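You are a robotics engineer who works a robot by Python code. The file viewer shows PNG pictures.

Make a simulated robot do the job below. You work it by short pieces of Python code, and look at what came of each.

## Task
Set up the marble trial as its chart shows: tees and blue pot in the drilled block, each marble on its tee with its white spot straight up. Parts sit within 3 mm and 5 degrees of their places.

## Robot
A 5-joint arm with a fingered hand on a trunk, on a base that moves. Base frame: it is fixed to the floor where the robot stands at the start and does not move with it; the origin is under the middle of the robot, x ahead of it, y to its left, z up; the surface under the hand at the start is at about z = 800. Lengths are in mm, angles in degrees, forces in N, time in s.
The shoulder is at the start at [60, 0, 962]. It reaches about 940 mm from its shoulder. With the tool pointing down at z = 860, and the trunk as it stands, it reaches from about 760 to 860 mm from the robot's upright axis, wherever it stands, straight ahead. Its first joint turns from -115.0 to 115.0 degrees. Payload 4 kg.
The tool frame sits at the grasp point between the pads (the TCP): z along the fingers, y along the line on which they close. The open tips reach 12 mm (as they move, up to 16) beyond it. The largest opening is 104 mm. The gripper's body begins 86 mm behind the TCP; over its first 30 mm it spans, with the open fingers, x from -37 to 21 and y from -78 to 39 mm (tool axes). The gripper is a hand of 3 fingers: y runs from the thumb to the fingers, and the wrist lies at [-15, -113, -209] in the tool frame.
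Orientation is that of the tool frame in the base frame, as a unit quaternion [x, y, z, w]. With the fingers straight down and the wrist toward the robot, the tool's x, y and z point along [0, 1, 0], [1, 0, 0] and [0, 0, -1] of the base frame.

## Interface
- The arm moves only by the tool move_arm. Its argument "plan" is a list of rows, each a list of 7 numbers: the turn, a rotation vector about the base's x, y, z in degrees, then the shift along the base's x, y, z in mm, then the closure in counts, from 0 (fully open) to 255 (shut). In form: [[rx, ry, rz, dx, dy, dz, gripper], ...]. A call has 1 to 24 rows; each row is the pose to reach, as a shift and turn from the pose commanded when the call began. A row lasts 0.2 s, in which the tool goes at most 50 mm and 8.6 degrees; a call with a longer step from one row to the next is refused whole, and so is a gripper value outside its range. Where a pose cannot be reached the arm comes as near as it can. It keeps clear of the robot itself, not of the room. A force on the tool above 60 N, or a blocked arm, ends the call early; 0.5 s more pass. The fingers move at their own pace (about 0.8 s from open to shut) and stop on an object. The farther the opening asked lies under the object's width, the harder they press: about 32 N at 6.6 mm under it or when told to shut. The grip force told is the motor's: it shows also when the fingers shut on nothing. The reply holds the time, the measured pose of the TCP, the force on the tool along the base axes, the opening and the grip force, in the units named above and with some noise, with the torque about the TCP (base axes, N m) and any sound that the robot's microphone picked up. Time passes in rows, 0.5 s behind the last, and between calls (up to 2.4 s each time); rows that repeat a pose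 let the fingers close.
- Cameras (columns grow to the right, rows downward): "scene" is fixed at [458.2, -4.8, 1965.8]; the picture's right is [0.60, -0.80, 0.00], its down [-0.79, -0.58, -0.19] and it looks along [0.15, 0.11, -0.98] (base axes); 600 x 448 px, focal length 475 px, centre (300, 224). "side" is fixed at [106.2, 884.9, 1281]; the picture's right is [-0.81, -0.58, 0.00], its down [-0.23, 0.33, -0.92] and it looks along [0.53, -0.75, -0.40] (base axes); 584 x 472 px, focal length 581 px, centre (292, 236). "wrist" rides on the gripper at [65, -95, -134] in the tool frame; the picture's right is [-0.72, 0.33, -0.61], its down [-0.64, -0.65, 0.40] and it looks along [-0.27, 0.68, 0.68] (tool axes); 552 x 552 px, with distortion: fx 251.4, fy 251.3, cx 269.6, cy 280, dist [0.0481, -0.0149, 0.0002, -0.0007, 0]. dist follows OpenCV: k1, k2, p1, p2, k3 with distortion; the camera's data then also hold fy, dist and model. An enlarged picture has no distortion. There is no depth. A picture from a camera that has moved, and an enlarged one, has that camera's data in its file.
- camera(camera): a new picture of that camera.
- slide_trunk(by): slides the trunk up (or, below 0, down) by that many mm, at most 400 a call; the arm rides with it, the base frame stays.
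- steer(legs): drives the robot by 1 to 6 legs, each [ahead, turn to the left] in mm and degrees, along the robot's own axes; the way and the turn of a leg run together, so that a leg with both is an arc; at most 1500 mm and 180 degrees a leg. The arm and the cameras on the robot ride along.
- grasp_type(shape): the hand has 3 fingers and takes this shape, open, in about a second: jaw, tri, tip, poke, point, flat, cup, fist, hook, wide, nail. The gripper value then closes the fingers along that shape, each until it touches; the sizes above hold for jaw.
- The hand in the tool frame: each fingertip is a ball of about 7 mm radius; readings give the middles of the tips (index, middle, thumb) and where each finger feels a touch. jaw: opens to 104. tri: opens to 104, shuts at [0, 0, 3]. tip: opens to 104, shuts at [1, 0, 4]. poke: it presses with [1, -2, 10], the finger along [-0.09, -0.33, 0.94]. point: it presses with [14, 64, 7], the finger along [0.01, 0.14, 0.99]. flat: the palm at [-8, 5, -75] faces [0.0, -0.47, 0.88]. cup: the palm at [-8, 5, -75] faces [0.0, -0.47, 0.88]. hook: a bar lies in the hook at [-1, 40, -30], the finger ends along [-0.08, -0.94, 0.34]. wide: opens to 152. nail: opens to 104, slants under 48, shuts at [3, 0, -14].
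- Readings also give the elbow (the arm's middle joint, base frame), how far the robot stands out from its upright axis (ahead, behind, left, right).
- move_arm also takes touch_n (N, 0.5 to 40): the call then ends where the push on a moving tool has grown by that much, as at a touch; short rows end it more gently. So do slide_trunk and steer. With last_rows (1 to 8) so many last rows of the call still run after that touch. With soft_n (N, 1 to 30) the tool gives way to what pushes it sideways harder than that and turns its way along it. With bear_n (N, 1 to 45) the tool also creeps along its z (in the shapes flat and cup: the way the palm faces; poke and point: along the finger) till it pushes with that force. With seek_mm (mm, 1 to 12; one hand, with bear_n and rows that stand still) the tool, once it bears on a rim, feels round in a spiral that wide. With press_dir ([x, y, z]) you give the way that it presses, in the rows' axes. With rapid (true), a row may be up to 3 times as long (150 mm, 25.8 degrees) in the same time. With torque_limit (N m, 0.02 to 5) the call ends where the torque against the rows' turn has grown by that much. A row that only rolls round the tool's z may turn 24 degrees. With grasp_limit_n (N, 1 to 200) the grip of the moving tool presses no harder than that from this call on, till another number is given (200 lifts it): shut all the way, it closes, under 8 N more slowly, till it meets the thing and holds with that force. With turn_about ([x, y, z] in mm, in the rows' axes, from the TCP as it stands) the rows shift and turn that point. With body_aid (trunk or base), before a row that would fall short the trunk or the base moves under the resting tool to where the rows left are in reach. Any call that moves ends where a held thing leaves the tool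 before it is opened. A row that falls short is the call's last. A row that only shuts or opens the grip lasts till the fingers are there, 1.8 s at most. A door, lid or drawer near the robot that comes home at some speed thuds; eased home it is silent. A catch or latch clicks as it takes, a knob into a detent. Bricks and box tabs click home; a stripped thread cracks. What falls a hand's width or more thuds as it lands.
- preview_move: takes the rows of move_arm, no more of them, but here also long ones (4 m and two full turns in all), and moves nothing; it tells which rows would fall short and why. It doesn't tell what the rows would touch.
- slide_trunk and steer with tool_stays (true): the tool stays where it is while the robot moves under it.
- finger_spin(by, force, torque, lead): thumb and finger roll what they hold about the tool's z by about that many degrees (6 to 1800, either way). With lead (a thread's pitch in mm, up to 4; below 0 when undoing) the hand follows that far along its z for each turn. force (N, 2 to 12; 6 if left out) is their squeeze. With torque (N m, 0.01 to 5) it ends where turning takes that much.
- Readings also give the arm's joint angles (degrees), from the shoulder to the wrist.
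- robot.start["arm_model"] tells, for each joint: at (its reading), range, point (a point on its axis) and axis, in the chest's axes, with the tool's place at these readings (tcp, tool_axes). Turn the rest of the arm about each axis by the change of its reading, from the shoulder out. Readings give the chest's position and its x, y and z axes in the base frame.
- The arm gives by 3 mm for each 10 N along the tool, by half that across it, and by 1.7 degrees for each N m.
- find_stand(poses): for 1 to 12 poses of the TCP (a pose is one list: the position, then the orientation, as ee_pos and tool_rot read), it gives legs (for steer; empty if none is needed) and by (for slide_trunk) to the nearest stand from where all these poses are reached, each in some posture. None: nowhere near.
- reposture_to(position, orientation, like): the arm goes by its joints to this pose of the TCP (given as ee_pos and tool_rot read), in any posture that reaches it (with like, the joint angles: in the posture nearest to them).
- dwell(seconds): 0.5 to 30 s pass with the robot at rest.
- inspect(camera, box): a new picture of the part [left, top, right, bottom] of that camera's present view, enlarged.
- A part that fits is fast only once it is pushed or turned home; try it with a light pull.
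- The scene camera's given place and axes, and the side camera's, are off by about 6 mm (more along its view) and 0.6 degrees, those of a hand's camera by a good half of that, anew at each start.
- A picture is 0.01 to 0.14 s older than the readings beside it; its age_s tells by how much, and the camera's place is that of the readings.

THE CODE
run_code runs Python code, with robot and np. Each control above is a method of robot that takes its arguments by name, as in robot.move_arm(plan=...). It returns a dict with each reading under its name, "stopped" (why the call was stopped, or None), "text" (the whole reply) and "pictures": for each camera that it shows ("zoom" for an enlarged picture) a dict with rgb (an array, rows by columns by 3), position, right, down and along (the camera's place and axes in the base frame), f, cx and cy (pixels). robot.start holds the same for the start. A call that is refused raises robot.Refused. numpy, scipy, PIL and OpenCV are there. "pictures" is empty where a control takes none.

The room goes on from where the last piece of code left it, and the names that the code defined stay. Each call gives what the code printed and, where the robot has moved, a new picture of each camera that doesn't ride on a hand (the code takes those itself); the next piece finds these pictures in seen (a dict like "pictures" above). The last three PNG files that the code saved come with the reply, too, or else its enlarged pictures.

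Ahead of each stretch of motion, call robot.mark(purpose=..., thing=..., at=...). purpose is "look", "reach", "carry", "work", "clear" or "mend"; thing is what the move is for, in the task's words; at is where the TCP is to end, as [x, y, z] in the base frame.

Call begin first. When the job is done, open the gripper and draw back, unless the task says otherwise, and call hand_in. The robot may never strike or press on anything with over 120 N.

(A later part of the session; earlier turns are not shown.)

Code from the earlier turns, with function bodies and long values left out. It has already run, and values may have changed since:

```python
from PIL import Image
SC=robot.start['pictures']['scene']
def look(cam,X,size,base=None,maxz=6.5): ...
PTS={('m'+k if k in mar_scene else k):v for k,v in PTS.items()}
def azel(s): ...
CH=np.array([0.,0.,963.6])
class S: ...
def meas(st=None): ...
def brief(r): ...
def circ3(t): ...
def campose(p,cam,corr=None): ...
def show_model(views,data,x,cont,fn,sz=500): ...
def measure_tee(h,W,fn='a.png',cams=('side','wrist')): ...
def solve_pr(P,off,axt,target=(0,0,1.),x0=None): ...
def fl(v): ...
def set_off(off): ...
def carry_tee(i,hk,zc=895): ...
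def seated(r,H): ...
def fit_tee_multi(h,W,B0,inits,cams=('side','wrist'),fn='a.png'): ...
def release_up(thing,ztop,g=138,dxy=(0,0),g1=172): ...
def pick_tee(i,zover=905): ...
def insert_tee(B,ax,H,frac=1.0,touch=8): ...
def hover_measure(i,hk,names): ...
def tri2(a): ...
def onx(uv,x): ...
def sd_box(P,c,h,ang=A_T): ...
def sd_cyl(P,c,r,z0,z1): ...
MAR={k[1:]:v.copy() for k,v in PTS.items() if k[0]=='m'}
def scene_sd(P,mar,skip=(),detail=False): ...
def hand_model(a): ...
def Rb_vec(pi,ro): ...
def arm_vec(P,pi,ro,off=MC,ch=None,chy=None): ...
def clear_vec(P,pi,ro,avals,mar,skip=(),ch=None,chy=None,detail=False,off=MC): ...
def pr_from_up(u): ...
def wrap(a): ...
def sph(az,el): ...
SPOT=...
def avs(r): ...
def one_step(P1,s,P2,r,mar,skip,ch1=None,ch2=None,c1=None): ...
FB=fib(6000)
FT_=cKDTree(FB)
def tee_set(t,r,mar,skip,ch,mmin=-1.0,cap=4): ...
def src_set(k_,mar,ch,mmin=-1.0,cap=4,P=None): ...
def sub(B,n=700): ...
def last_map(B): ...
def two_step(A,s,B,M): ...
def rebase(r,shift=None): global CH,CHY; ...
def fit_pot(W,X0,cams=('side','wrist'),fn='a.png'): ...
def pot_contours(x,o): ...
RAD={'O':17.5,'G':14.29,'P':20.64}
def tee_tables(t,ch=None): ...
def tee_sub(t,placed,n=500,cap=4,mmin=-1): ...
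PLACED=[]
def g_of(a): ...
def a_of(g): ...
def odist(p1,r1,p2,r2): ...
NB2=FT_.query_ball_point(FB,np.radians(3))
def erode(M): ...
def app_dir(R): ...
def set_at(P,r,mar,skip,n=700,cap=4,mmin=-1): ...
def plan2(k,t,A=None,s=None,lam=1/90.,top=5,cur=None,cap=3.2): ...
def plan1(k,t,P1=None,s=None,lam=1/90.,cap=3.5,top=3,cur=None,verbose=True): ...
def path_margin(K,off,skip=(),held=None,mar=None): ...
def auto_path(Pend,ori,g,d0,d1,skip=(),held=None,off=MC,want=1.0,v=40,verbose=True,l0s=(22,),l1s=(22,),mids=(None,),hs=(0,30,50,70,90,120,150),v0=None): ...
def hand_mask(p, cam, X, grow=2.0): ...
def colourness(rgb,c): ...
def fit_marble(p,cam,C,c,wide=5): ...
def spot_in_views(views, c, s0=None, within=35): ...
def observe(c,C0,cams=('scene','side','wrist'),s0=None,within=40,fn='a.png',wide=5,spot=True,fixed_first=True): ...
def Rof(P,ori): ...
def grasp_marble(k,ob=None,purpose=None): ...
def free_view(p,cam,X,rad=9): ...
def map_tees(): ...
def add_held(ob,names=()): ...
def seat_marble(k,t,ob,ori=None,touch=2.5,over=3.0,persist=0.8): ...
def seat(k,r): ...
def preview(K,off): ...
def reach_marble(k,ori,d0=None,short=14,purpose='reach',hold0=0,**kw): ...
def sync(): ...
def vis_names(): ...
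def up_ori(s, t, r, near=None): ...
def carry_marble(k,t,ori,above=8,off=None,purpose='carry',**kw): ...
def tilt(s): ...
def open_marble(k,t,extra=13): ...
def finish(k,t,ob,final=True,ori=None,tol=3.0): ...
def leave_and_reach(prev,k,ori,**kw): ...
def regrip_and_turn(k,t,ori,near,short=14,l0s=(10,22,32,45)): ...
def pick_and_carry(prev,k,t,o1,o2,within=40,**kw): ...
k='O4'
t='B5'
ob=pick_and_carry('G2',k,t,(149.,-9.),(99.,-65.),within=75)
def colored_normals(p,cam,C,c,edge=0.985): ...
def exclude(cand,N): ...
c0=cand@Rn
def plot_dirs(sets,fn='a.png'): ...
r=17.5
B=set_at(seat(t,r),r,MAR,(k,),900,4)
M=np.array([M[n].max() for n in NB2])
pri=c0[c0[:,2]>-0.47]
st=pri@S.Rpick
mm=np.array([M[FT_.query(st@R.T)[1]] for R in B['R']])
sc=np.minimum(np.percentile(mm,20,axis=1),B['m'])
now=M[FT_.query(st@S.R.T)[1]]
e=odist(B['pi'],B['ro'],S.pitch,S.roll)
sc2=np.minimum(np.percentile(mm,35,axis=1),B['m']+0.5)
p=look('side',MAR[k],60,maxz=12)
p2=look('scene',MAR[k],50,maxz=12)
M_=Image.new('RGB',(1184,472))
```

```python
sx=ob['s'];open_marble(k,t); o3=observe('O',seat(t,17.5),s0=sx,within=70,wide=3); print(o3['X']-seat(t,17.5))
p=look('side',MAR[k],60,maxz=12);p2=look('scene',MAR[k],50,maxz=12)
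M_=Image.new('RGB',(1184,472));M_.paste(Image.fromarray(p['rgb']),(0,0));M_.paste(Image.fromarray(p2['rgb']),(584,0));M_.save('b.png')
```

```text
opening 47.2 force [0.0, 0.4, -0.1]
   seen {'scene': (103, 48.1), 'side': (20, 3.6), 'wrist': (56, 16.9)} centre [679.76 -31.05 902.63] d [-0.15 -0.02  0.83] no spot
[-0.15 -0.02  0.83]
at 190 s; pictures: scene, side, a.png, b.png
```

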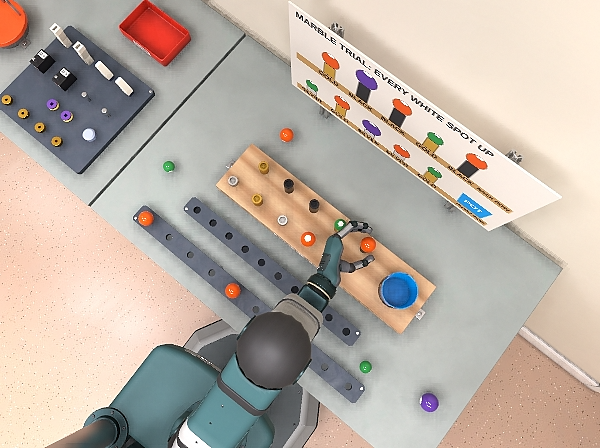

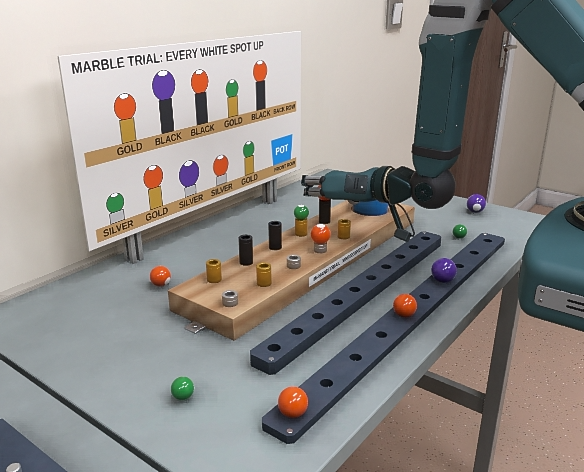

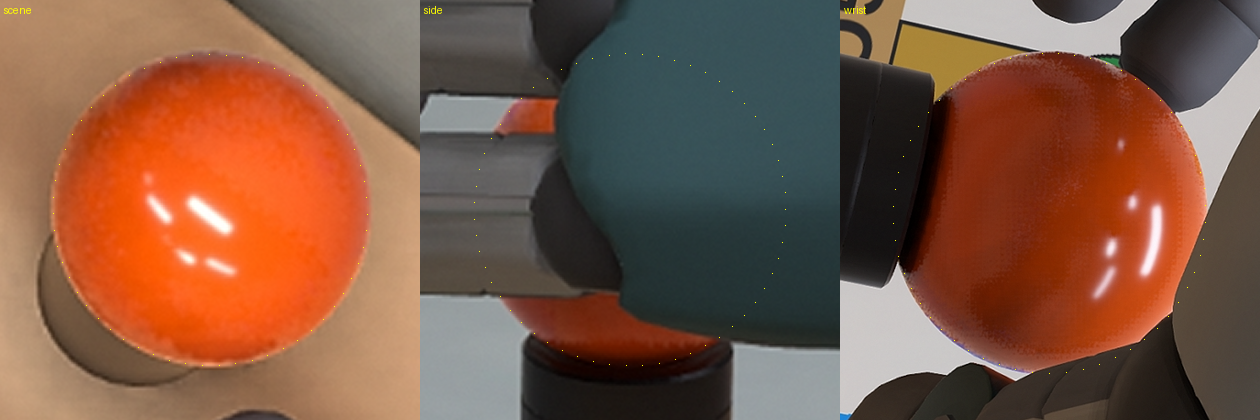

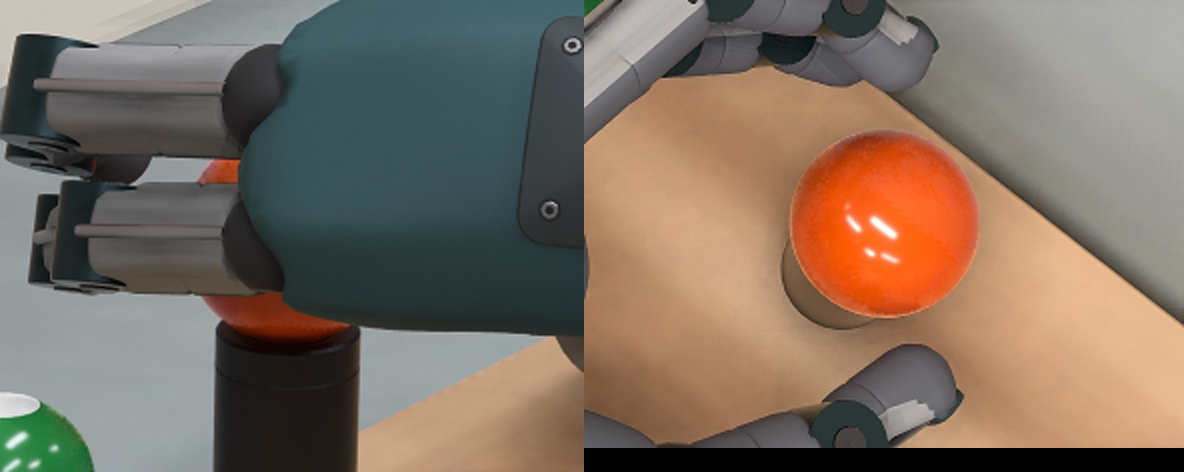

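```python
cc=(c0@S.Rpick)@meas()[1].T
for p,cam,C in o3['views']: cc=exclude(cc,colored_normals(p,cam,C,'O',0.995))
v=campose(SC,'scene')[0]-MAR[k];v/=np.linalg.norm(v);cc=cc[cc@v<np.cos(np.radians(112))]
orig=(cc@meas()[1])@S.Rpick.T
plot_dirs([orig,cc]); print(len(cc))
for s_ in (sph(45,-18),sph(30,-22),sph(15,-25),sph(0,-28),sph(-20,-25)):
    print(azel(s_)); r1=plan1(k,t,s=s_,top=2)
    if min(r1[3:5])<0.5: plan2(k,t,s=s_,top=1)
```

```text
248
[ 45. -18.]
   one step ((221.0, -117.0), (102.4, -74.3), 1.3, 1.7, 260)
   one step ((218.0, -117.0), (100.2, -74.7), 0.9, 1.2, 256)
[ 30. -22.]
   one step ((221.0, -105.0), (104.4, -77.2), -1.2, -0.4, 249)
   one step ((218.0, -105.0), (101.7, -77.6), -1.5, -0.7, 246)
   [(158.0, 21.0), (98.0, 57.0), (140.0, 51.0), (95.0, 57.0)] m [3.2 3.2 3.2 3.2] mid spot [ 1.6 42.4] effort 188
[ 15. -25.]
   one step ((218.0, -117.0), (102.0, -103.9), 0.9, -3.0, 248)
   one step ((215.0, -117.0), (99.1, -104.0), 0.5, -3.1, 245)
   [(221.0, -135.0), (125.0, -66.0), (128.0, -18.0), (104.0, -72.0)] m [3.2 3.2 3.2 3.2] mid spot [-82.8  36.7] effort 261
[  0. -28.]
   one step ((218.0, -105.0), (100.0, -105.8), -1.5, -3.5, 244)
   one step ((221.0, -105.0), (103.0, -105.8), -1.2, -3.6, 247)
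   [(221.0, -135.0), (116.0, -72.0), (125.0, -9.0), (104.0, -72.0)] m [3.2 3.2 3.2 3.2] mid spot [-90.8  29.4] effort 287
[-20. -25.]
   one step ((224.0, 102.0), (108.1, 89.9), -1.3, -0.8, 324)
   one step ((221.0, 102.0), (105.1, 90.1), -1.6, -0.4, 322)
   [(155.0, -15.0), (98.0, -66.0), (152.0, 33.0), (95.0, 57.0)] m [3.2 3.2 3.2 3.2] mid spot [20.7 28. ] effort 265
at 190 s; pictures: a.png
```

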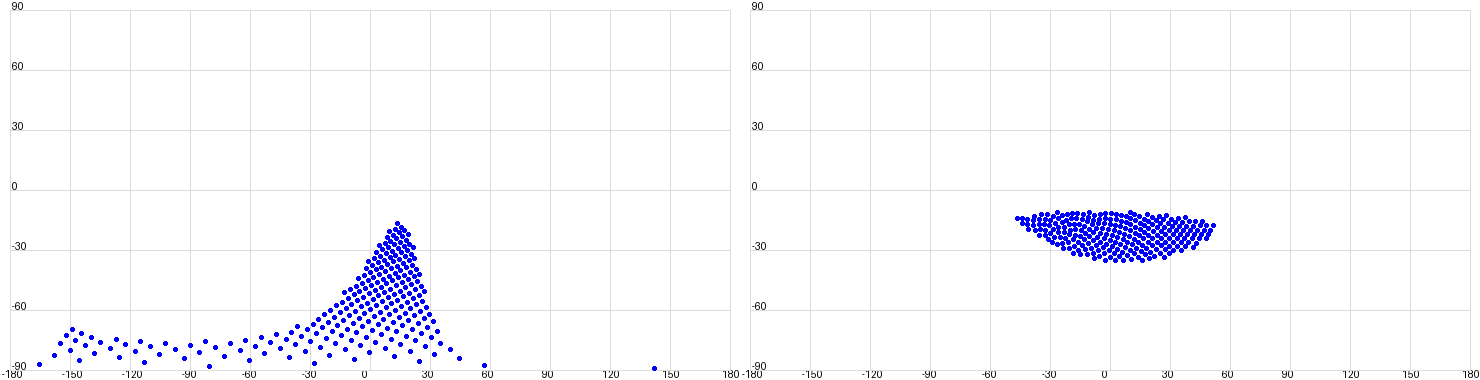

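```python
print(clear_vec(MAR[k],219.,-121.,avs(17.5),MAR,(k,),detail=True)[::3])
reach_marble(k,(219.,-121.),d0=app_dir(S.R),short=14,l0s=(22,32,45),l1s=(4,10,22),mids=(None,12,-12),hs=(0,20,40,60),v0=2)
ob=observe('O',MAR[k],s0=sph(10,-25),within=70,wide=4); print(ob['F']['wrist']['C']-MAR[k])
```

```text
(array([1.84]), [('joint', array([8.72])), ('B5', 1, 4.3)])
   path (0, 22, 4, None) rows 22 min margin 2.9 at [682. -30. 903.  99. -63. 140.] ends 2.9 7.5
stopped None | time_s 194.8 | ee_pos [681.3, -27.6, 921.4] | wrist_force [-0.4, -0.6, 0.6] | opening 47.6 | grasp_force 0.0 | fingertips [[7.1, 30.9, 3.9], [-10.6, 31.6, 4.0], [0.5, -31.8, 1.7]] | joint angles [-1.3, 59.7, 0.0, 53.3, 0.0, 106.0, -121.3]
    ["joints allow a turn about the tool's z of: [0.0, 0.0]"]
   err [ 0.71 -1.85  2.45] [0.14 0.08 0.  ] rows 22 chest [111.7, 0.6, 1072.5]
   seen {'scene': (29, 5.0), 'side': (27, 3.1), 'wrist': (67, 28.7)} centre [680.42 -30.99 900.22] d [ 0.51  0.04 -1.58] no spot
[ 1.58  1.57 -0.32]
at 195 s; pictures: scene, side, a.png
```

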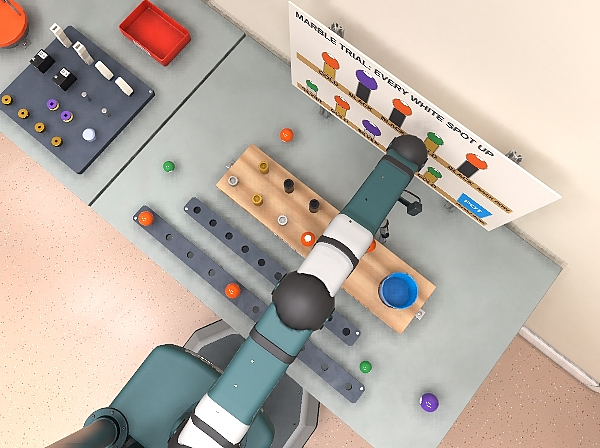

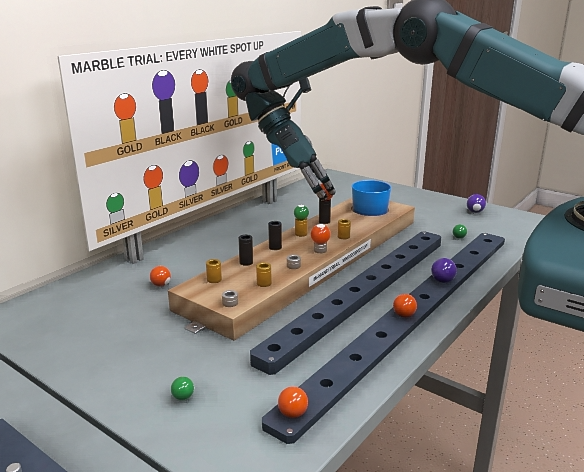

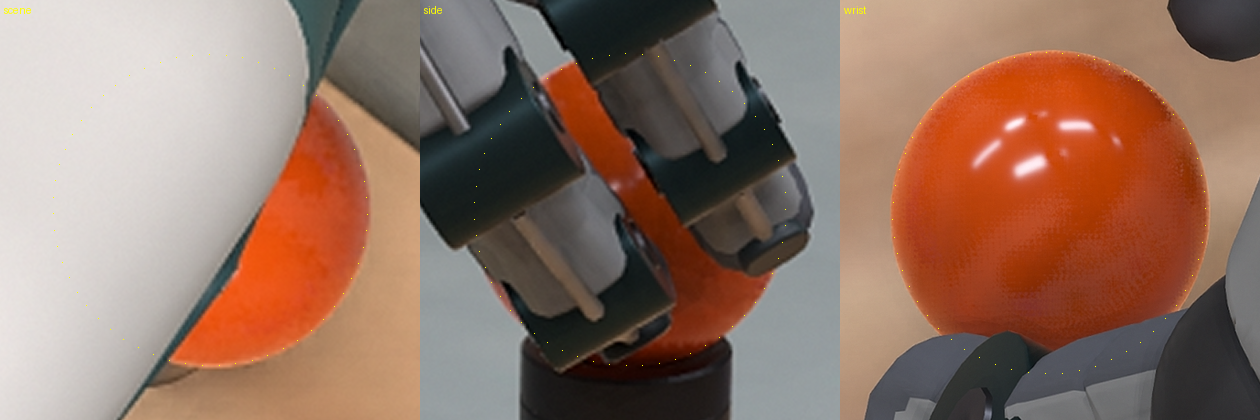

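```python
for cam in('scene','side','wrist'):
    p=look(cam,MAR[k],57,base=ob['W'] if cam=='wrist' else None,maxz=9); C=ob['F'][cam]['C'] if cam=='wrist' else MAR[k]
    cc=exclude(cc,colored_normals(p,cam,C,'O',0.98)); print(cam,len(cc))
plot_dirs([cc]); sm=cc.mean(0);sm/=np.linalg.norm(sm);print(azel(sm))
st=cc@S.R
mm=np.array([M[FT_.query(st@R.T)[1]] for R in B['R']]); e=odist(B['pi'],B['ro'],S.pitch,S.roll)
el=np.array([np.degrees(np.arcsin((st@R.T)[:,2])).mean() for R in B['R']])
sc=np.minimum(np.percentile(mm,10,axis=1),B['m'])
for i in np.argsort(-(sc-e/90+el/60))[:8]: print(B['pi'][i],B['ro'][i],round(B['m'][i],1),np.percentile(mm[i],[10,20,50]),azel((st@B['R'][i].T).mean(0)),round(e[i]))
```

```text
scene 248
side 248
wrist 243
[  3.3 -23.8]
116.0 -69.0 4.0 [4. 4. 4.] [-87.4  38.1] 115
113.0 -69.0 4.0 [4. 4. 4.] [-90.2  38.2] 118
116.0 -66.0 4.0 [4. 4. 4.] [-89.   35.8] 117
122.0 -63.0 4.0 [4. 4. 4.] [-86.   33.2] 113
128.0 -60.0 4.0 [4. 4. 4.] [-83.9  30.5] 110
113.0 -66.0 4.0 [4. 4. 4.] [-91.5  35.8] 119
119.0 -63.0 4.0 [4. 4. 4.] [-88.3  33.4] 116
125.0 -60.0 4.0 [4. 4. 4.] [-85.9  30.8] 112
at 195 s; pictures: a.png
```

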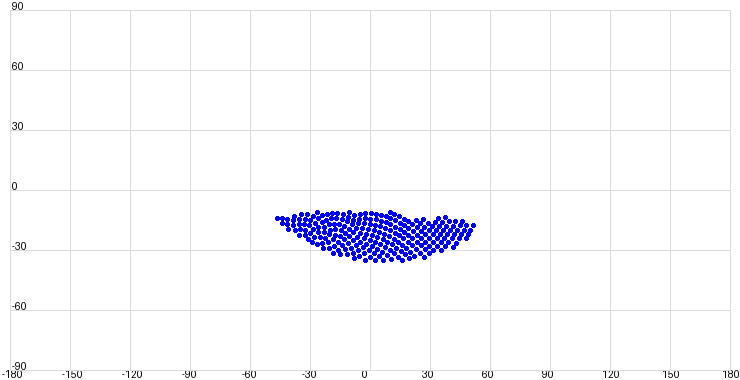

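```python
SPOT[k]=sm
r_=grasp_marble(k,ob); assert r_['grasp_force']>3.5 and len(r_.get('touch',[]))==3
og=observe('O',MAR[k],s0=sm,within=70,fn='b.png',wide=4)
carry_marble(k,t,(112.,-72.),purpose='work',l0s=(12,18,26,38),l1s=(4,10,18),mids=(None,12,-12),hs=(0,20,40))
ob=observe('O',S.Cexp,s0=S.sexp,within=75); print('   hover offset',ob['X']-seat(t,17.5))
if ob['s'] is not None:
    o=up_ori(ob['s'],t,17.5); print(tilt(ob['s']),o,clear_vec(seat(t,17.5),*o,avs(17.5),MAR,(k,),detail=True)[::3])
```

```text
residual [ 0.19  0.44 -1.71] in tool [-1.28  0.51  1.13] force [0.7, 0.1, -0.1]
stopped None | time_s 196.9 | ee_pos [681.7, -28.6, 904.3] | wrist_force [-0.6, 0.0, 0.9] | opening 28.8 | grasp_force 5.1 | fingertips [[5.6, 22.3, 3.0], [-11.0, 21.7, 4.3], [-0.2, -24.5, 3.3]] | joint angles [-1.1, 61.0, 0.0, 53.4, 0.0, 104.6, -121.4]
    ['mean force: [0.11, 0.0, 0.06]', 'touch: [[5.1, 17.5, 3.9], [-7.9, 14.8, 3.6], [0.4, -17.7, 3.4]]', "joints allow a turn about the tool's z of: [0.0, 0.0]"]
   seen {'scene': (23, 2.6), 'side': (32, 8.9), 'wrist': (73, 30.0)} centre [680.42 -31.3  901.61] d [ 0.51 -0.28 -0.19] spot [46.7  6.4] n [10, 0] alpha 24.4
   path (0, 12, 4, None) rows 20 min margin 2.6 at [681. -30. 913. 160. -94. 255.] ends 2.8 6.7
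stopped None | time_s 201.3 | ee_pos [677.1, -29.4, 909.8] | wrist_force [0.1, -0.2, -1.2] | opening 28.0 | grasp_force 7.3 | fingertips [[5.6, 22.3, 3.0], [-11.2, 19.9, 4.4], [-0.2, -22.5, 2.3]] | joint angles [0.0, 26.2, 0.0, 141.3, 0.0, -55.8, -72.0]
    ['touch: [[4.9, 18.5, 4.0], [-7.7, 15.8, 3.6], [-1.0, -18.1, 2.5]]', "joints allow a turn about the tool's z of: [0.0, 0.0]"]
   err [-0.4  -0.44  0.  ] [ 0.01 -0.17  0.13] rows 20 chest [112.0, 0.7, 1072.5]
   expected spot [-89.7  44.8]
   seen {'scene': (54, 13.9), 'side': (34, 9.7), 'wrist': (77, 29.5)} centre [679.21 -30.94 907.49] d [-0.31  0.52 -2.32] spot [-89.8   9.8] n [25, 0, 0] alpha 24.4
   hover offset [-0.7   0.09  5.69]
80.2 (93.38576396218838, -152.8226734635848) (array([-30.51]), [('joint', array([9.98])), ('block', 13, -12.8), ('B5', 3, -10.0), ('F5', 22, -23.5), ('mP1', 26, 2.8), ('B5', 3, -14.1)])
at 201 s; pictures: scene, side, b.png, a.png
```

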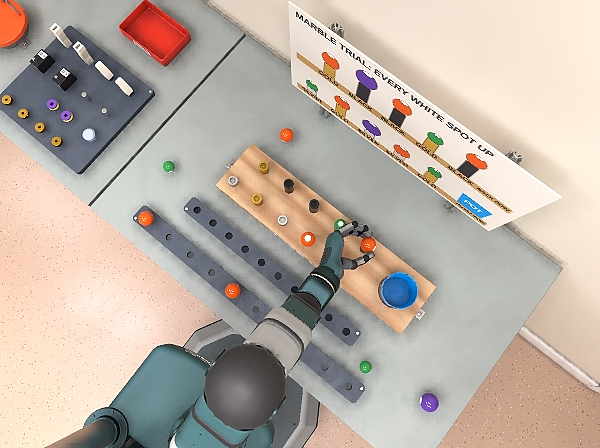

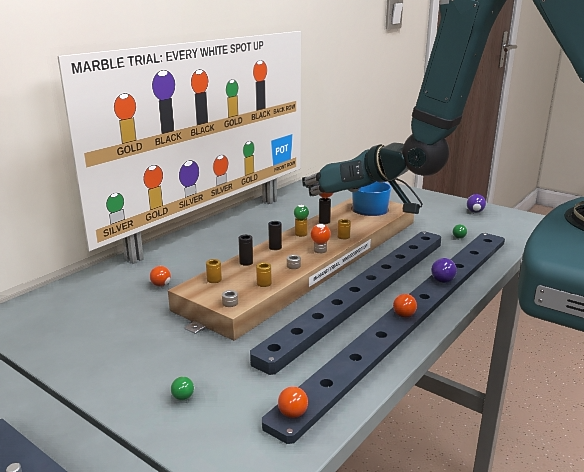

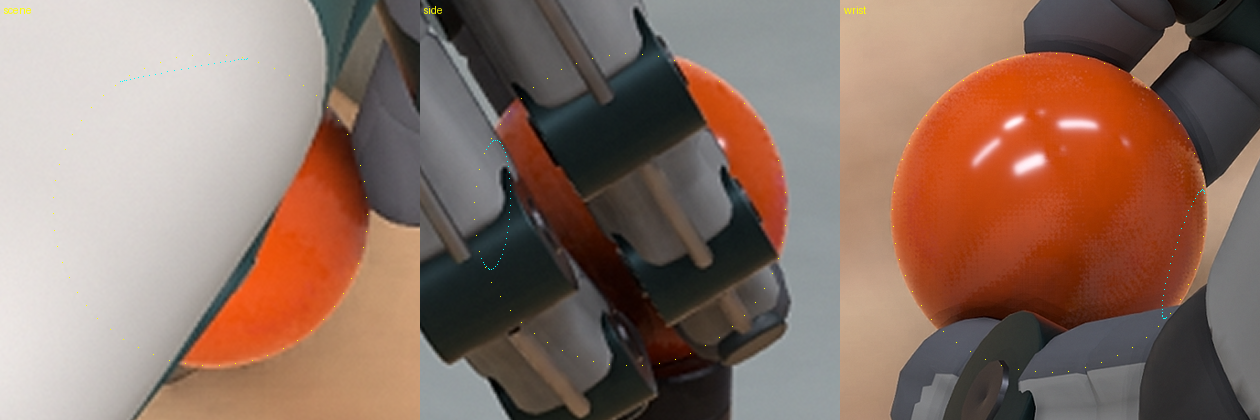

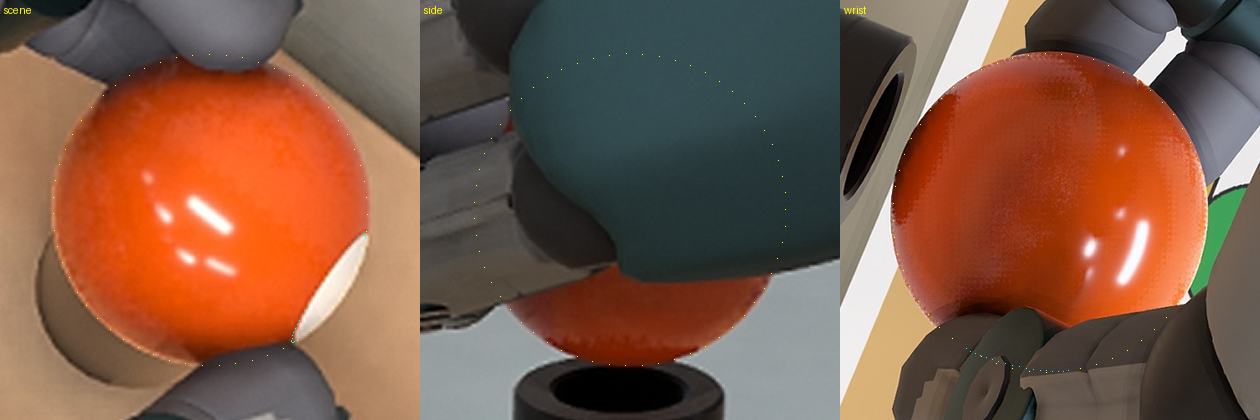

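```python
def choose_place(k,t,s,top=3,cap=3.2):
    A=dict(m=np.array([cap]),R=meas()[1][None],pi=np.array([S.pitch]),ro=np.array([S.roll]))
    return plan2(k,t,A=A,s=s,top=top,cap=cap)
pl=choose_place(k,t,ob['s'],top=5)
r1=plan1(k,t,P1=seat(t,17.5),s=ob['s'])
```

```text
[(112.0, -72.0), (116.0, -72.0), (161.0, 15.0), (98.0, -66.0)] m [3.2 3.2 3.2 3.2] mid spot [-89.2   9.7] effort 203
   [(112.0, -72.0), (110.0, -72.0), (161.0, 15.0), (98.0, -66.0)] m [3.2 3.2 3.2 3.2] mid spot [-90.2   9.8] effort 205
   [(112.0, -72.0), (107.0, -72.0), (161.0, 15.0), (98.0, -66.0)] m [3.2 3.2 3.2 3.2] mid spot [-90.7   9.8] effort 209
   [(112.0, -72.0), (104.0, -72.0), (161.0, 15.0), (98.0, -66.0)] m [3.2 3.2 3.2 3.2] mid spot [-91.2   9.7] effort 212
   [(112.0, -72.0), (140.0, -42.0), (119.0, 39.0), (98.0, -66.0)] m [3.2 3.2 3.2 3.2] mid spot [-110.3  -10.5] effort 219
   one step ((149.0, 9.0), (95.4, -70.9), 7.3, 3.9, 185)
   one step ((152.0, 9.0), (95.9, -71.2), 6.4, 3.9, 188)
   one step ((146.0, 9.0), (94.8, -70.7), 8.2, 3.7, 183)
at 201 s; pictures: none, as the robot has not moved
```

```python
def finish(k,t,ob,final=True,ori=None,tol=3.0):
    c=k[0];r=RAD[c]
    if final: ori=up_ori(ob['s'],t,r); print('   trim to',np.round(ori,1),'margin',clear_vec(seat(t,r),*ori,avs(r),MAR,(k,))[0])
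    R0_=meas()[1]; r_=seat_marble(k,t,ob,ori); sx=meas()[1]@R0_.T@ob['s'] if ob['s'] is not None else None
    o2=observe(c,S.Cexp,s0=sx,within=25,fn='b.png',wide=3.5); d=o2['X']-seat(t,r); print('   seated offset',d, 'tilt',tilt(o2['s']) if o2['s'] is not None else None)
    zok=d[2]<1.6 or (bool(r_['stopped']) and (S.Cexp-seat(t,r))[2]<1.2)
    if np.linalg.norm(d[:2])>(1.2 if final else 2.0) or not zok or (final and tilt(o2['s'])>tol): print('   NOT RELEASED'); return o2,False
    open_marble(k,t); o3=observe(c,seat(t,r),s0=o2['s'] if o2['s'] is not None else sx,within=25,wide=3); print('   released offset',o3['X']-seat(t,r),'tilt',tilt(o3['s']) if o3['s'] is not None else None)
    SPOT[k]=o3['s'] if o3['ns']>=12 else sx
    return o3,True
o3,ok=finish(k,t,ob,final=False)
assert ok
r1=plan1(k,t,cap=4.5)
ob=regrip_and_turn(k,t,r1[1],r1[2])
```

```text
stopped stopped in row 3: the force on the tool changed by as much as was asked; the commanded pose now lies on the row's line, as far along as the tool got | time_s 202.6 | ee_pos [678.2, -29.4, 904.9] | wrist_force [0.1, -0.2, 0.9] | opening 28.9 | grasp_force 7.4 | fingertips [[5.6, 22.3, 3.0], [-11.0, 20.0, 3.3], [0.7, -23.2, 2.8]] | joint angles [0.0, 27.4, 0.0, 140.9, 0.0, -56.5, -71.9]
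    ['touch: [[4.6, 17.3, 4.6], [-8.2, 14.9, 3.2], [1.4, -18.8, 2.8]]', "joints allow a turn about the tool's z of: [0.0, 0.0]", "stopped in row 3: the force on the tool changed by as much as was asked; the commanded pose now lies on the row's line, as far along as the tool got"]
   err [0. 0. 0.] [0. 0. 0.] rows 3 chest [111.9, 0.7, 1072.4]
   centre by reading - seat [0.39 0.08 0.79]
   seen {'scene': (59, 16.0), 'side': (17, 3.7), 'wrist': (66, 25.5)} centre [679.41 -30.97 903.77] d [-0.9  -0.03  1.19] spot [-90.4   9.5] n [25, 0] alpha 24.4
   seated offset [-0.5   0.06  1.97] tilt 80.5
   opening 45.4 force [-0.4, 0.5, 0.6]
   seen {'scene': (97, 39.9), 'side': (30, 10.8), 'wrist': (88, 38.5)} centre [680.07 -31.12 901.74] d [ 0.16 -0.1  -0.06] spot [-90.    9.5] n [25, 0, 0] alpha 24.4
   released offset [ 0.16 -0.1  -0.06] tilt 80.5
   one step ((149.0, 9.0), (95.2, -71.3), 7.3, 3.8, 186)
   one step ((146.0, 9.0), (94.7, -71.0), 8.2, 3.7, 183)
   one step ((161.0, 12.0), (97.0, -69.4), 3.4, 3.9, 201)
   path (0, 10, 4, None) rows 17 min margin 4.4 at [682. -32. 905. 112. -72. 140.] ends 4.4 8.3
stopped None | time_s 207.5 | ee_pos [681.8, -29.8, 919.8] | wrist_force [0.0, -0.7, 0.3] | opening 45.9 | grasp_force 0.1 | fingertips [[6.4, 29.9, 3.7], [-11.2, 29.9, 4.0], [0.2, -32.1, 3.2]] | joint angles [5.6, 20.4, 0.0, 117.7, 0.0, 10.9, 8.8]
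    ["joints allow a turn about the tool's z of: [0.0, 0.0]"]
   err [0.23 0.43 0.41] [-0.12 -0.05  0.35] rows 17 chest [111.8, 0.8, 1072.5]
   seen {'scene': (0, 0.0), 'side': (89, 43.6), 'wrist': (93, 37.1)} centre [680.28 -31.22 901.59] d [ 0.37 -0.19 -0.21] no spot
   wrist delta [ 0.09 -0.18  0.11]
   residual [ 0.33 -0.79 -0.09] in tool [-0.7   0.5  -0.02] force [-0.4, 0.4, 0.2]
stopped None | time_s 209.9 | ee_pos [680.5, -30.4, 905.5] | wrist_force [-0.4, -0.7, -0.5] | opening 27.1 | grasp_force 7.0 | fingertips [[7.4, 20.9, 4.2], [-10.1, 20.8, 4.3], [0.1, -23.9, 3.1]] | joint angles [5.6, 21.8, 0.0, 118.5, 0.0, 8.7, 8.8]
    ['mean force: [0.04, -0.08, 0.19]', 'touch: [[4.6, 17.0, 3.6], [-9.2, 15.3, 3.1], [0.0, -18.3, 3.0]]', "joints allow a turn about the tool's z of: [0.0, 0.0]"]
   seen {'scene': (0, 0.0), 'side': (77, 33.5), 'wrist': (71, 29.9)} centre [681.12 -32.6  901.07] d [ 1.21 -1.57 -0.73] no spot
   final [ 95.2 -71.6] [3.56] [('joint', array([5.37])), ('mG2', 7, 8.6), ('B5', 2, 6.5)]
   path (0, 12, 4, None) rows 17 min margin 5.1 at [680. -31. 914. 101. -63. 255.] ends 7.3 5.9
stopped None | time_s 213.7 | ee_pos [676.3, -29.6, 908.9] | wrist_force [0.5, -0.6, -0.9] | opening 27.1 | grasp_force 6.6 | fingertips [[6.2, 21.1, 3.4], [-10.1, 20.8, 4.3], [0.1, -23.9, 3.1]] | joint angles [0.0, 39.2, 0.0, 142.0, 0.0, -85.8, -71.6]
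    ['touch: [[4.1, 16.7, 3.7], [-8.4, 15.7, 4.2], [-0.7, -17.7, 2.9]]', "joints allow a turn about the tool's z of: [0.0, 0.0]"]
   err [-1.3  -0.65 -0.22] [-0.03  0.09 -0.06] rows 17 chest [112.0, 0.7, 1072.5]
   expected spot [17.6 89.9]
   seen {'scene': (78, 25.3), 'side': (0, 0.0), 'wrist': (60, 21.2)} centre [678.9  -31.37 910.78] d [0.3  0.31 1.2 ] spot [-35.7  88.9] n [67, 0] alpha 24.5
   hover offset [-1.01 -0.34  8.98] tilt 1.1
at 214 s; pictures: scene, side, b.png, a.png
```

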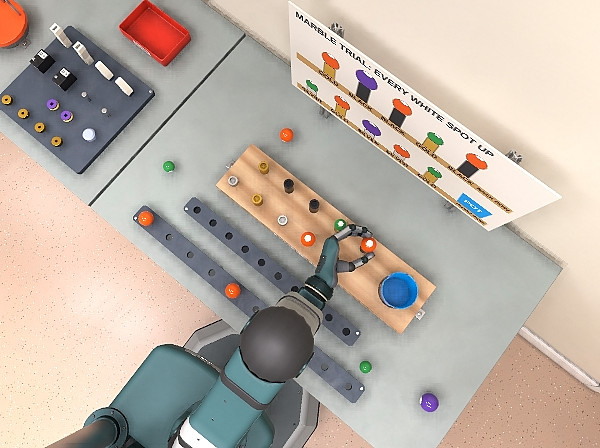

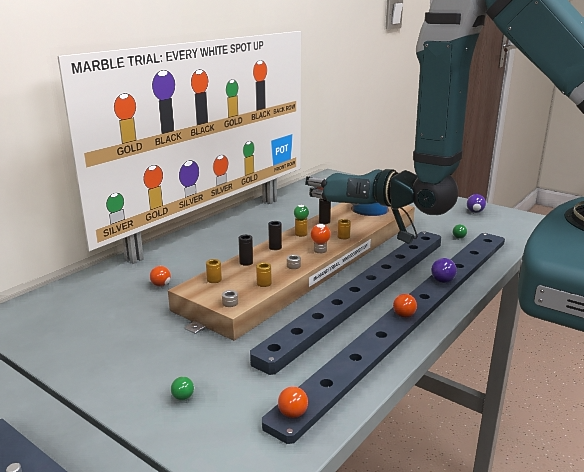

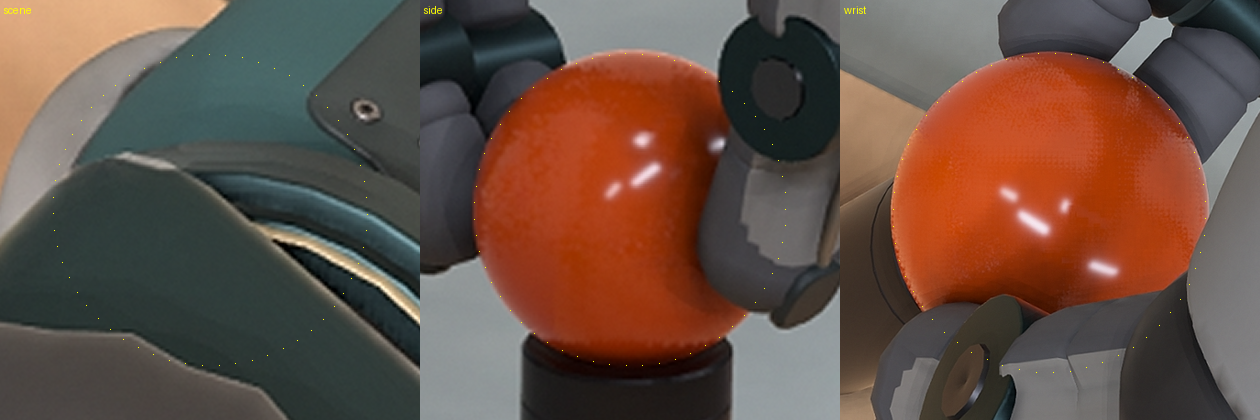

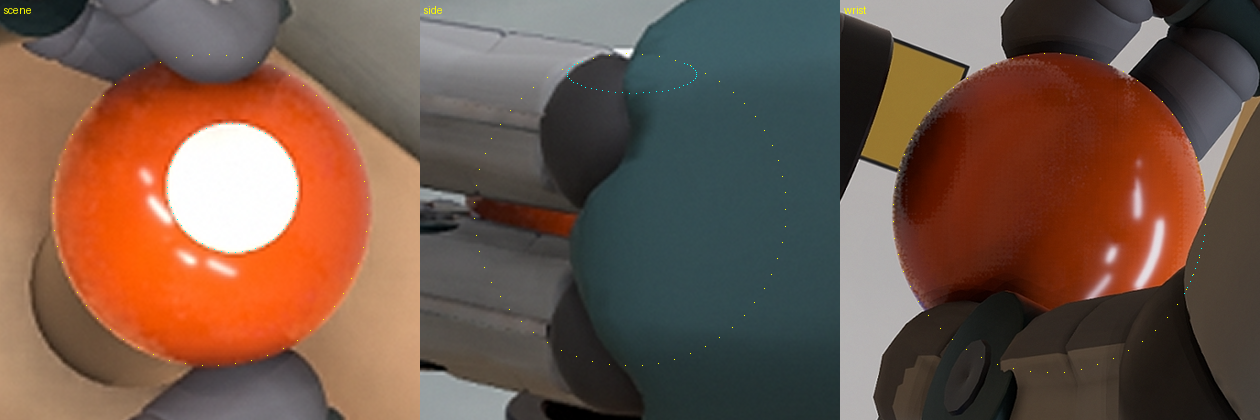

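```python
ob['X']=ob['X']-1.3*np.array([-0.2,0.02,1.])   # wrist height bias seen in this pose
o3,ok=finish(k,t,ob)
if ok:
    PLACED.append(t); CH0=CH.copy()
    for dz in (0,130,250):
        CH=CH0+[0,0,dz]; print('trunk +',dz)
        for k_,t_ in (('P2','F3'),('G1','F5'),('O2','B3'),('P1','B2')):
            print(' ',k_,t_)
            if k_ in('P2','G1'): plan1(k_,t_,top=1)
            plan2(k_,t_,top=1)
    CH=CH0.copy()
```

```text
trim to [ 94.3 -72.2] margin [2.65]
stopped stopped in row 4: the force on the tool changed by as much as was asked; the commanded pose now lies on the row's line, as far along as the tool got | time_s 215.3 | ee_pos [676.8, -28.3, 900.3] | wrist_force [-0.2, 0.0, 0.8] | opening 27.1 | grasp_force 7.4 | fingertips [[6.2, 21.1, 3.4], [-11.6, 21.1, 4.0], [-1.0, -22.4, 3.5]] | joint angles [0.0, 41.9, 0.0, 141.0, 0.0, -88.6, -72.1]
    ['touch: [[4.4, 16.8, 3.6], [-10.1, 15.5, 3.3], [-1.6, -18.1, 2.6]]', "joints allow a turn about the tool's z of: [0.0, 0.0]", "stopped in row 4: the force on the tool changed by as much as was asked; the commanded pose now lies on the row's line, as far along as the tool got"]
   err [0. 0. 0.] [0. 0. 0.] rows 4 chest [111.8, 0.8, 1072.5]
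   centre by reading - seat [-0.25  0.95 -0.86]
   seen {'scene': (78, 24.2), 'side': (0, 0.0), 'wrist': (42, 12.1)} centre [679.74 -31.2  903.45] d [ 0.08 -1.12  2.51] spot [111.2  89. ] n [68, 0] alpha 24.6
   seated offset [-0.17 -0.17  1.65] tilt 1.0
   opening 45.0 force [0.4, 0.0, -0.8]
   seen {'scene': (117, 57.4), 'side': (0, 0.0), 'wrist': (56, 13.2)} centre [679.57 -31.13 903.38] d [-0.34 -0.1   1.58] spot [106.8  88. ] n [66, 0] alpha 24.6
   released offset [-0.34 -0.1   1.58] tilt 2.0
trunk + 0
  P2 F3
   one step ((116.0, -72.0), (217.3, -105.7), 2.0, 2.0, 128)
   [(116.0, -63.0), (131.0, -63.0), (128.0, -75.0), (215.0, -114.0)] m [3.2 3.2 3.2 3.2] mid spot [-175.5    8.2] effort 130
  G1 F5
   one step ((218.0, 147.0), (97.5, 85.8), -0.6, -2.7, 387)
   [(239.0, 126.0), (134.0, 42.0), (158.0, 0.0), (131.0, 24.0)] m [0.  0.6 0.6 0.2] mid spot [37.  59.7] effort 301
  O2 B3
   [(242.0, -129.0), (98.0, -87.0), (143.0, -51.0), (98.0, -87.0)] m [2.4 2.4 3.1 2.4] mid spot [-29.2  35.8] effort 299
  P1 B2
   [(242.0, -120.0), (98.0, -99.0), (137.0, -69.0), (98.0, -87.0)] m [3.2 3.1 3.2 3.2] mid spot [-3.3 48.7] effort 272
trunk + 130
  P2 F3
   one step ((116.0, -72.0), (217.3, -105.7), 2.0, 2.0, 128)
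   [(116.0, -63.0), (128.0, -57.0), (128.0, -75.0), (218.0, -114.0)] m [3.2 3.2 3.2 3.2] mid spot [-179.    7.] effort 137
  G1 F5
   one step ((239.0, 126.0), (108.8, 62.1), 0.0, 1.8, 390)
   [(143.0, 12.0), (131.0, 21.0), (233.0, 132.0), (101.0, 66.0)] m [2.3 2.6 2.1 2.1] mid spot [-66.2 -10.9] effort 357
  O2 B3
   [(242.0, -129.0), (101.0, -84.0), (149.0, -45.0), (98.0, -84.0)] m [2.4 2.7 2.9 3.2] mid spot [-29.7  31.6] effort 309
  P1 B2
   [(242.0, -120.0), (98.0, -99.0), (134.0, -72.0), (95.0, -90.0)] m [3.2 3.1 3.2 3.1] mid spot [-3.3 48.7] effort 267
trunk + 250
  P2 F3
   one step ((116.0, -72.0), (217.3, -105.7), 2.0, 2.0, 128)
   [(116.0, -66.0), (122.0, -69.0), (119.0, -84.0), (215.0, -117.0)] m [3.2 3.2 3.2 3.2] mid spot [-173.6   -1.1] effort 133
  G1 F5
   one step ((239.0, 126.0), (108.8, 62.1), 0.0, 1.8, 390)
   [(143.0, 12.0), (140.0, 18.0), (233.0, 132.0), (101.0, 66.0)] m [2.3 3.2 2.1 2.1] mid spot [-65.8 -12.9] effort 348
  O2 B3
   [(125.0, 42.0), (152.0, 9.0), (101.0, 69.0), (98.0, -81.0)] m [3.  3.2 3.1 3.2] mid spot [-115.5  -56. ] effort 318
  P1 B2
   [(128.0, -54.0), (98.0, 72.0), (152.0, 33.0), (92.0, 72.0)] m [3.2 3.2 3.2 3.2] mid spot [60.7 21.9] effort 248
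at 216 s; pictures: scene, side, b.png, a.png
```

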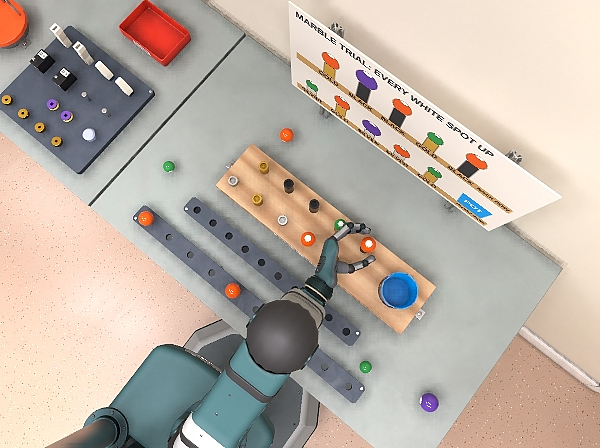

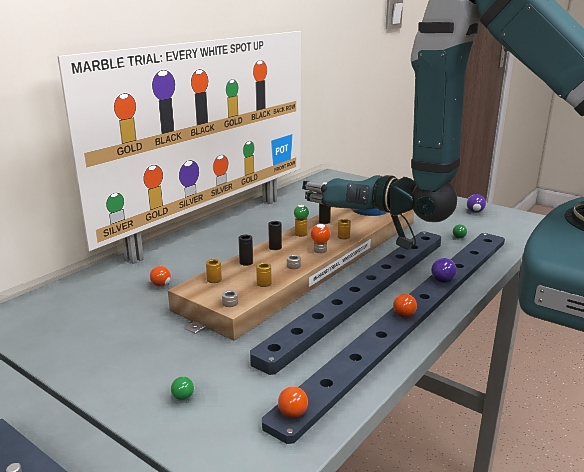

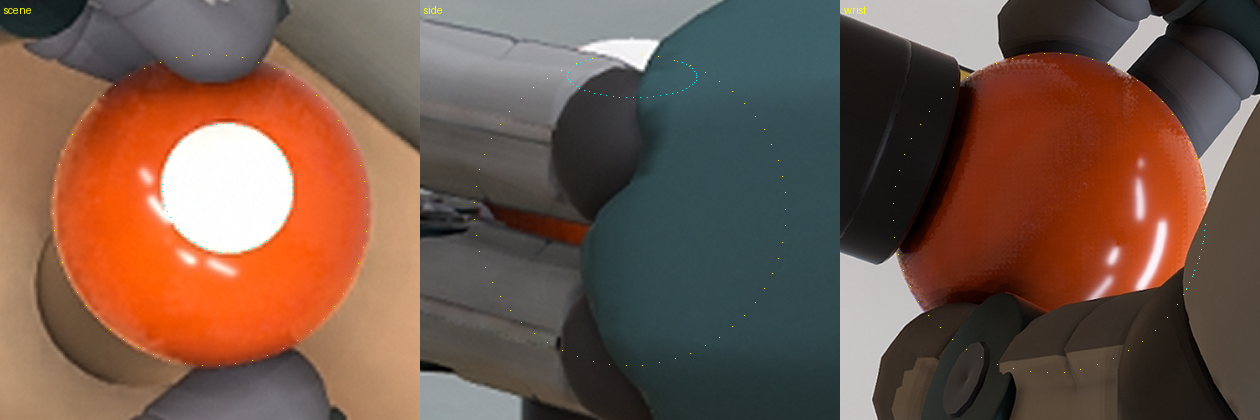

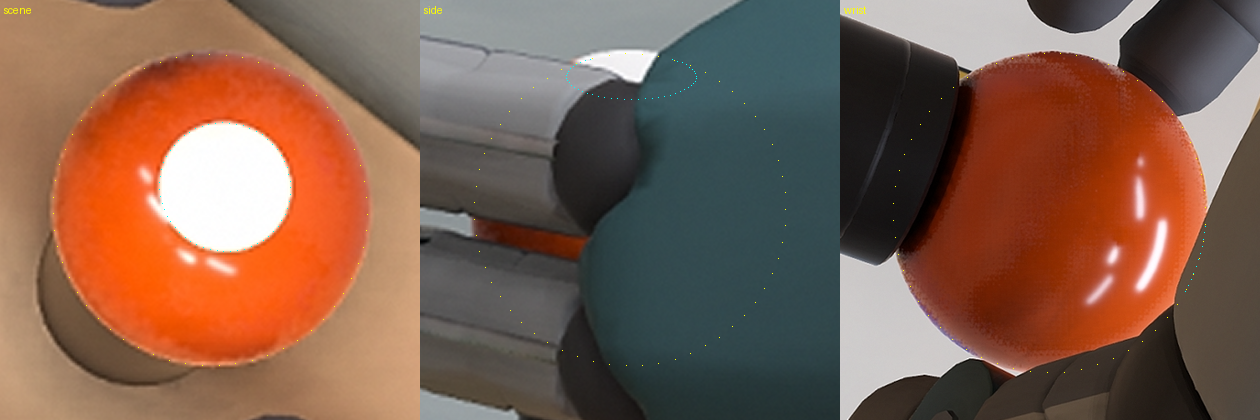

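```python
Pb=seat('B5',17.5)
s1=Rof(Pb,(219,-121))@Rof(Pb,(112,-72)).T@sph(-89.8,9.8); s0_=Rof(PTS['mO4'],(149,-9))@Rof(Pb,(98.5,-63.5)).T@s1; print(azel(s1),azel(s0_))
import io,contextlib
def sim_order(order,ch):
    global CH,MAR
    CH_,MAR_=CH.copy(),{a:b.copy() for a,b in MAR.items()}; CH=np.array(ch,float); print('chest',ch)
    for k_,t_ in order:
        f=io.StringIO()
        with contextlib.redirect_stdout(f):
            r1=plan1(k_,t_,top=1,cur=(143,0)) if SPOT[k_][2]>-0.8 else None
            try: plan2(k_,t_,top=1,cur=(143,0))
            except Exception as ex: print('none')
        L=f.getvalue().strip().split('\n'); print(' ',k_,t_,(L[0] if r1 and min(r1[3:5])>0.5 else ''),L[-1].strip())
        MAR[k_]=seat(t_,RAD[k_[0]])
    CH,MAR=CH_,MAR_
order=[('G1','F5'),('O2','B3'),('P1','B2'),('P2','F3'),('O5','B1'),('O1','F2'),('G3','F1')]
for ch in ((112,0.7,1300),(10,0.7,1072),(-40,0.7,1072)): sim_order(order,ch)
```

```text
[-36.3 -29.1] [150.  -81.6]
chest (112, 0.7, 1300)
  G1 F5  [(143.0, 15.0), (128.0, 21.0), (233.0, 132.0), (107.0, 63.0)] m [1.9 1.8 2.1 1.8] mid spot [-63.8  -7.4] effort 315
  O2 B3  [(131.0, 33.0), (161.0, -12.0), (98.0, 60.0), (98.0, -84.0)] m [3.2 3.2 3.2 3.2] mid spot [-105.6  -52.6] effort 295
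  P1 B2  [(128.0, 45.0), (98.0, -90.0), (155.0, -60.0), (98.0, -93.0)] m [3.2 3.2 3.2 3.2] mid spot [-13.9  27.8] effort 251
  P2 F3 one step ((116.0, -72.0), (217.3, -105.7), 2.0, 2.0, 184) [(119.0, -66.0), (119.0, -69.0), (116.0, -78.0), (218.0, -111.0)] m [3.2 3.2 3.2 3.2] mid spot [-173.6   -6.8] effort 154
  O5 B1  [(131.0, -36.0), (161.0, -9.0), (113.0, -48.0), (137.0, 48.0)] m [3.2 3.2 3.2 3.2] mid spot [165.9  11.9] effort 208
  O1 F2  [(125.0, 42.0), (98.0, -87.0), (155.0, -36.0), (98.0, -72.0)] m [2.4 2.4 2.8 3.2] mid spot [-12.1  25.5] effort 259
  G3 F1  [(134.0, 27.0), (137.0, -36.0), (122.0, 42.0), (125.0, -48.0)] m [2.2 2.4 2.8 2.3] mid spot [-88.7  15.7] effort 228
chest (10, 0.7, 1072)
  G1 F5 one step ((233.0, 135.0), (99.5, 66.6), 0.6, 2.2, 312) [(134.0, 33.0), (110.0, -66.0), (137.0, 42.0), (95.0, 63.0)] m [1.5 1.  1.3 0.9] mid spot [25.6 43. ] effort 247
  O2 B3  [(239.0, -132.0), (101.0, -84.0), (152.0, -42.0), (98.0, -81.0)] m [2.5 2.7 2.7 3.2] mid spot [-31.4  27.7] effort 317
  P1 B2  [(242.0, -120.0), (101.0, -96.0), (140.0, -72.0), (98.0, -93.0)] m [3.2 3.2 3.2 3.2] mid spot [-8.9 44.6] effort 271
  P2 F3 one step ((116.0, -75.0), (138.3, 61.3), 1.1, 0.8, 218) [(116.0, -69.0), (122.0, 30.0), (113.0, 27.0), (131.0, 60.0)] m [3.2 3.2 3.2 3.2] mid spot [145.3  57.4] effort 154
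  O5 B1  [(128.0, -45.0), (158.0, -9.0), (116.0, -45.0), (134.0, 48.0)] m [3.2 3.2 3.2 3.2] mid spot [157.7  14.7] effort 207
  O1 F2  [(125.0, 42.0), (98.0, -84.0), (158.0, -30.0), (98.0, -69.0)] m [2.8 2.9 2.7 3.2] mid spot [-18.9  23.4] effort 265
  G3 F1  [(134.0, 27.0), (143.0, -27.0), (122.0, 42.0), (125.0, -48.0)] m [2.2 2.3 2.8 2.3] mid spot [-93.4  17.5] effort 215
chest (-40, 0.7, 1072)
  G1 F5 one step ((230.0, 138.0), (96.1, 67.9), 1.0, 2.3, 314) [(230.0, 138.0), (131.0, 48.0), (131.0, 48.0), (95.0, 69.0)] m [1.  1.3 1.3 2.3] mid spot [30.  50.9] effort 217
  O2 B3  [(137.0, -30.0), (164.0, 6.0), (98.0, -84.0), (101.0, 69.0)] m [2.8 2.9 3.2 2.6] mid spot [138.5 -58.8] effort 311
  P1 B2  [(239.0, -123.0), (98.0, -90.0), (140.0, -60.0), (95.0, -87.0)] m [3.2 3.2 3.2 3.2] mid spot [-17.6  39.8] effort 283
  P2 F3 one step ((116.0, -72.0), (136.5, 61.0), 2.3, 2.2, 211) [(116.0, -69.0), (131.0, 54.0), (125.0, 48.0), (131.0, 57.0)] m [3.2 3.2 3.2 3.2] mid spot [142.7  80.8] effort 143
  O5 B1  [(128.0, -48.0), (158.0, -6.0), (116.0, -45.0), (131.0, 45.0)] m [3.2 3.2 3.2 3.2] mid spot [152.   16.3] effort 210
  O1 F2  [(122.0, 45.0), (101.0, -84.0), (155.0, -36.0), (98.0, -75.0)] m [2.5 2.7 2.8 3.2] mid spot [-21.4  25. ] effort 258
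  G3 F1  [(134.0, 27.0), (143.0, -24.0), (122.0, 42.0), (125.0, -48.0)] m [2.2 2.7 2.8 2.3] mid spot [-95.3  17. ] effort 210
at 216 s; pictures: none, as the robot has not moved
```

```python
CH0=CH.copy(); CH=CH0+[0,0,220]
k='G1';t='F5';r=RAD['G'];SPOT['G1']=sph(-100,-10)
pg,rg=np.meshgrid(np.arange(205,250,1.5),np.arange(110,171,1.5));pg=pg.ravel();rg=rg.ravel()
m1,R1,q1=clear_vec(MAR[k],pg,rg,avs(r),MAR,(k,)); ok_=np.where(m1>-1)[0]
st=np.einsum('nji,j->ni',R1[ok_],SPOT[k]); pi,ro=pr_from_up(st); m2=clear_vec(seat(t,r),pi,ro,avs(r),MAR,(k,))[0]
for i in np.argsort(-np.minimum(m1[ok_],m2))[:5]:
    print(pg[ok_[i]],rg[ok_[i]],round(m1[ok_[i]],1),round(pi[i],1),round(ro[i],1),round(m2[i],1),clear_vec(MAR[k],pg[ok_[i]],rg[ok_[i]],avs(r),MAR,(k,),detail=True)[3],clear_vec(seat(t,r),pi[i],ro[i],avs(r),MAR,(k,),detail=True)[3])
pl=plan2(k,t,top=4)
CH=CH0.copy()
```

```text
236.5 128.0 0.0 106.7 62.5 2.0 [('joint', array([31.39])), ('table', 0, 3.1), ('mrk', 0, 2.5), ('table', 0, 2.6)] [('joint', array([11.86])), ('F5', 1, 4.5)]
235.0 129.5 -0.0 105.9 64.4 1.7 [('joint', array([33.76])), ('table', 0, 3.1), ('mrk', 0, 2.5), ('table', 0, 2.6)] [('joint', array([10.92])), ('F5', 1, 4.2)]
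238.0 128.0 -0.0 107.3 62.1 2.0 [('joint', array([29.04])), ('table', 2, 2.6), ('mrk', 0, 2.5), ('table', 0, 2.9)] [('joint', array([12.63])), ('F5', 1, 4.5)]
238.0 126.5 -0.0 107.4 60.7 2.3 [('joint', array([28.99])), ('table', 2, 2.9), ('mrk', 3, 3.0), ('table', 0, 2.5)] [('joint', array([12.82])), ('F5', 1, 4.8)]
233.5 131.0 -0.1 105.2 66.1 1.4 [('joint', array([36.12])), ('table', 0, 3.1), ('mrk', 0, 2.4), ('table', 0, 2.7)] [('joint', array([9.99])), ('F5', 1, 3.9)]
   [(143.0, 12.0), (137.0, 18.0), (233.0, 132.0), (101.0, 63.0)] m [2.3 3.2 2.1 2.1] mid spot [-67.3 -10.8] effort 353
   [(143.0, 12.0), (134.0, 18.0), (233.0, 132.0), (101.0, 63.0)] m [2.3 3.2 2.1 2.1] mid spot [-66.8  -9.6] effort 356
   [(143.0, 9.0), (134.0, 15.0), (233.0, 132.0), (101.0, 63.0)] m [2.7 3.  2.1 2.1] mid spot [-66.9  -9.6] effort 357
   [(143.0, 6.0), (134.0, 12.0), (233.0, 132.0), (101.0, 63.0)] m [3.1 2.8 2.1 2.1] mid spot [-67.   -9.7] effort 358
at 216 s; pictures: none, as the robot has not moved
```

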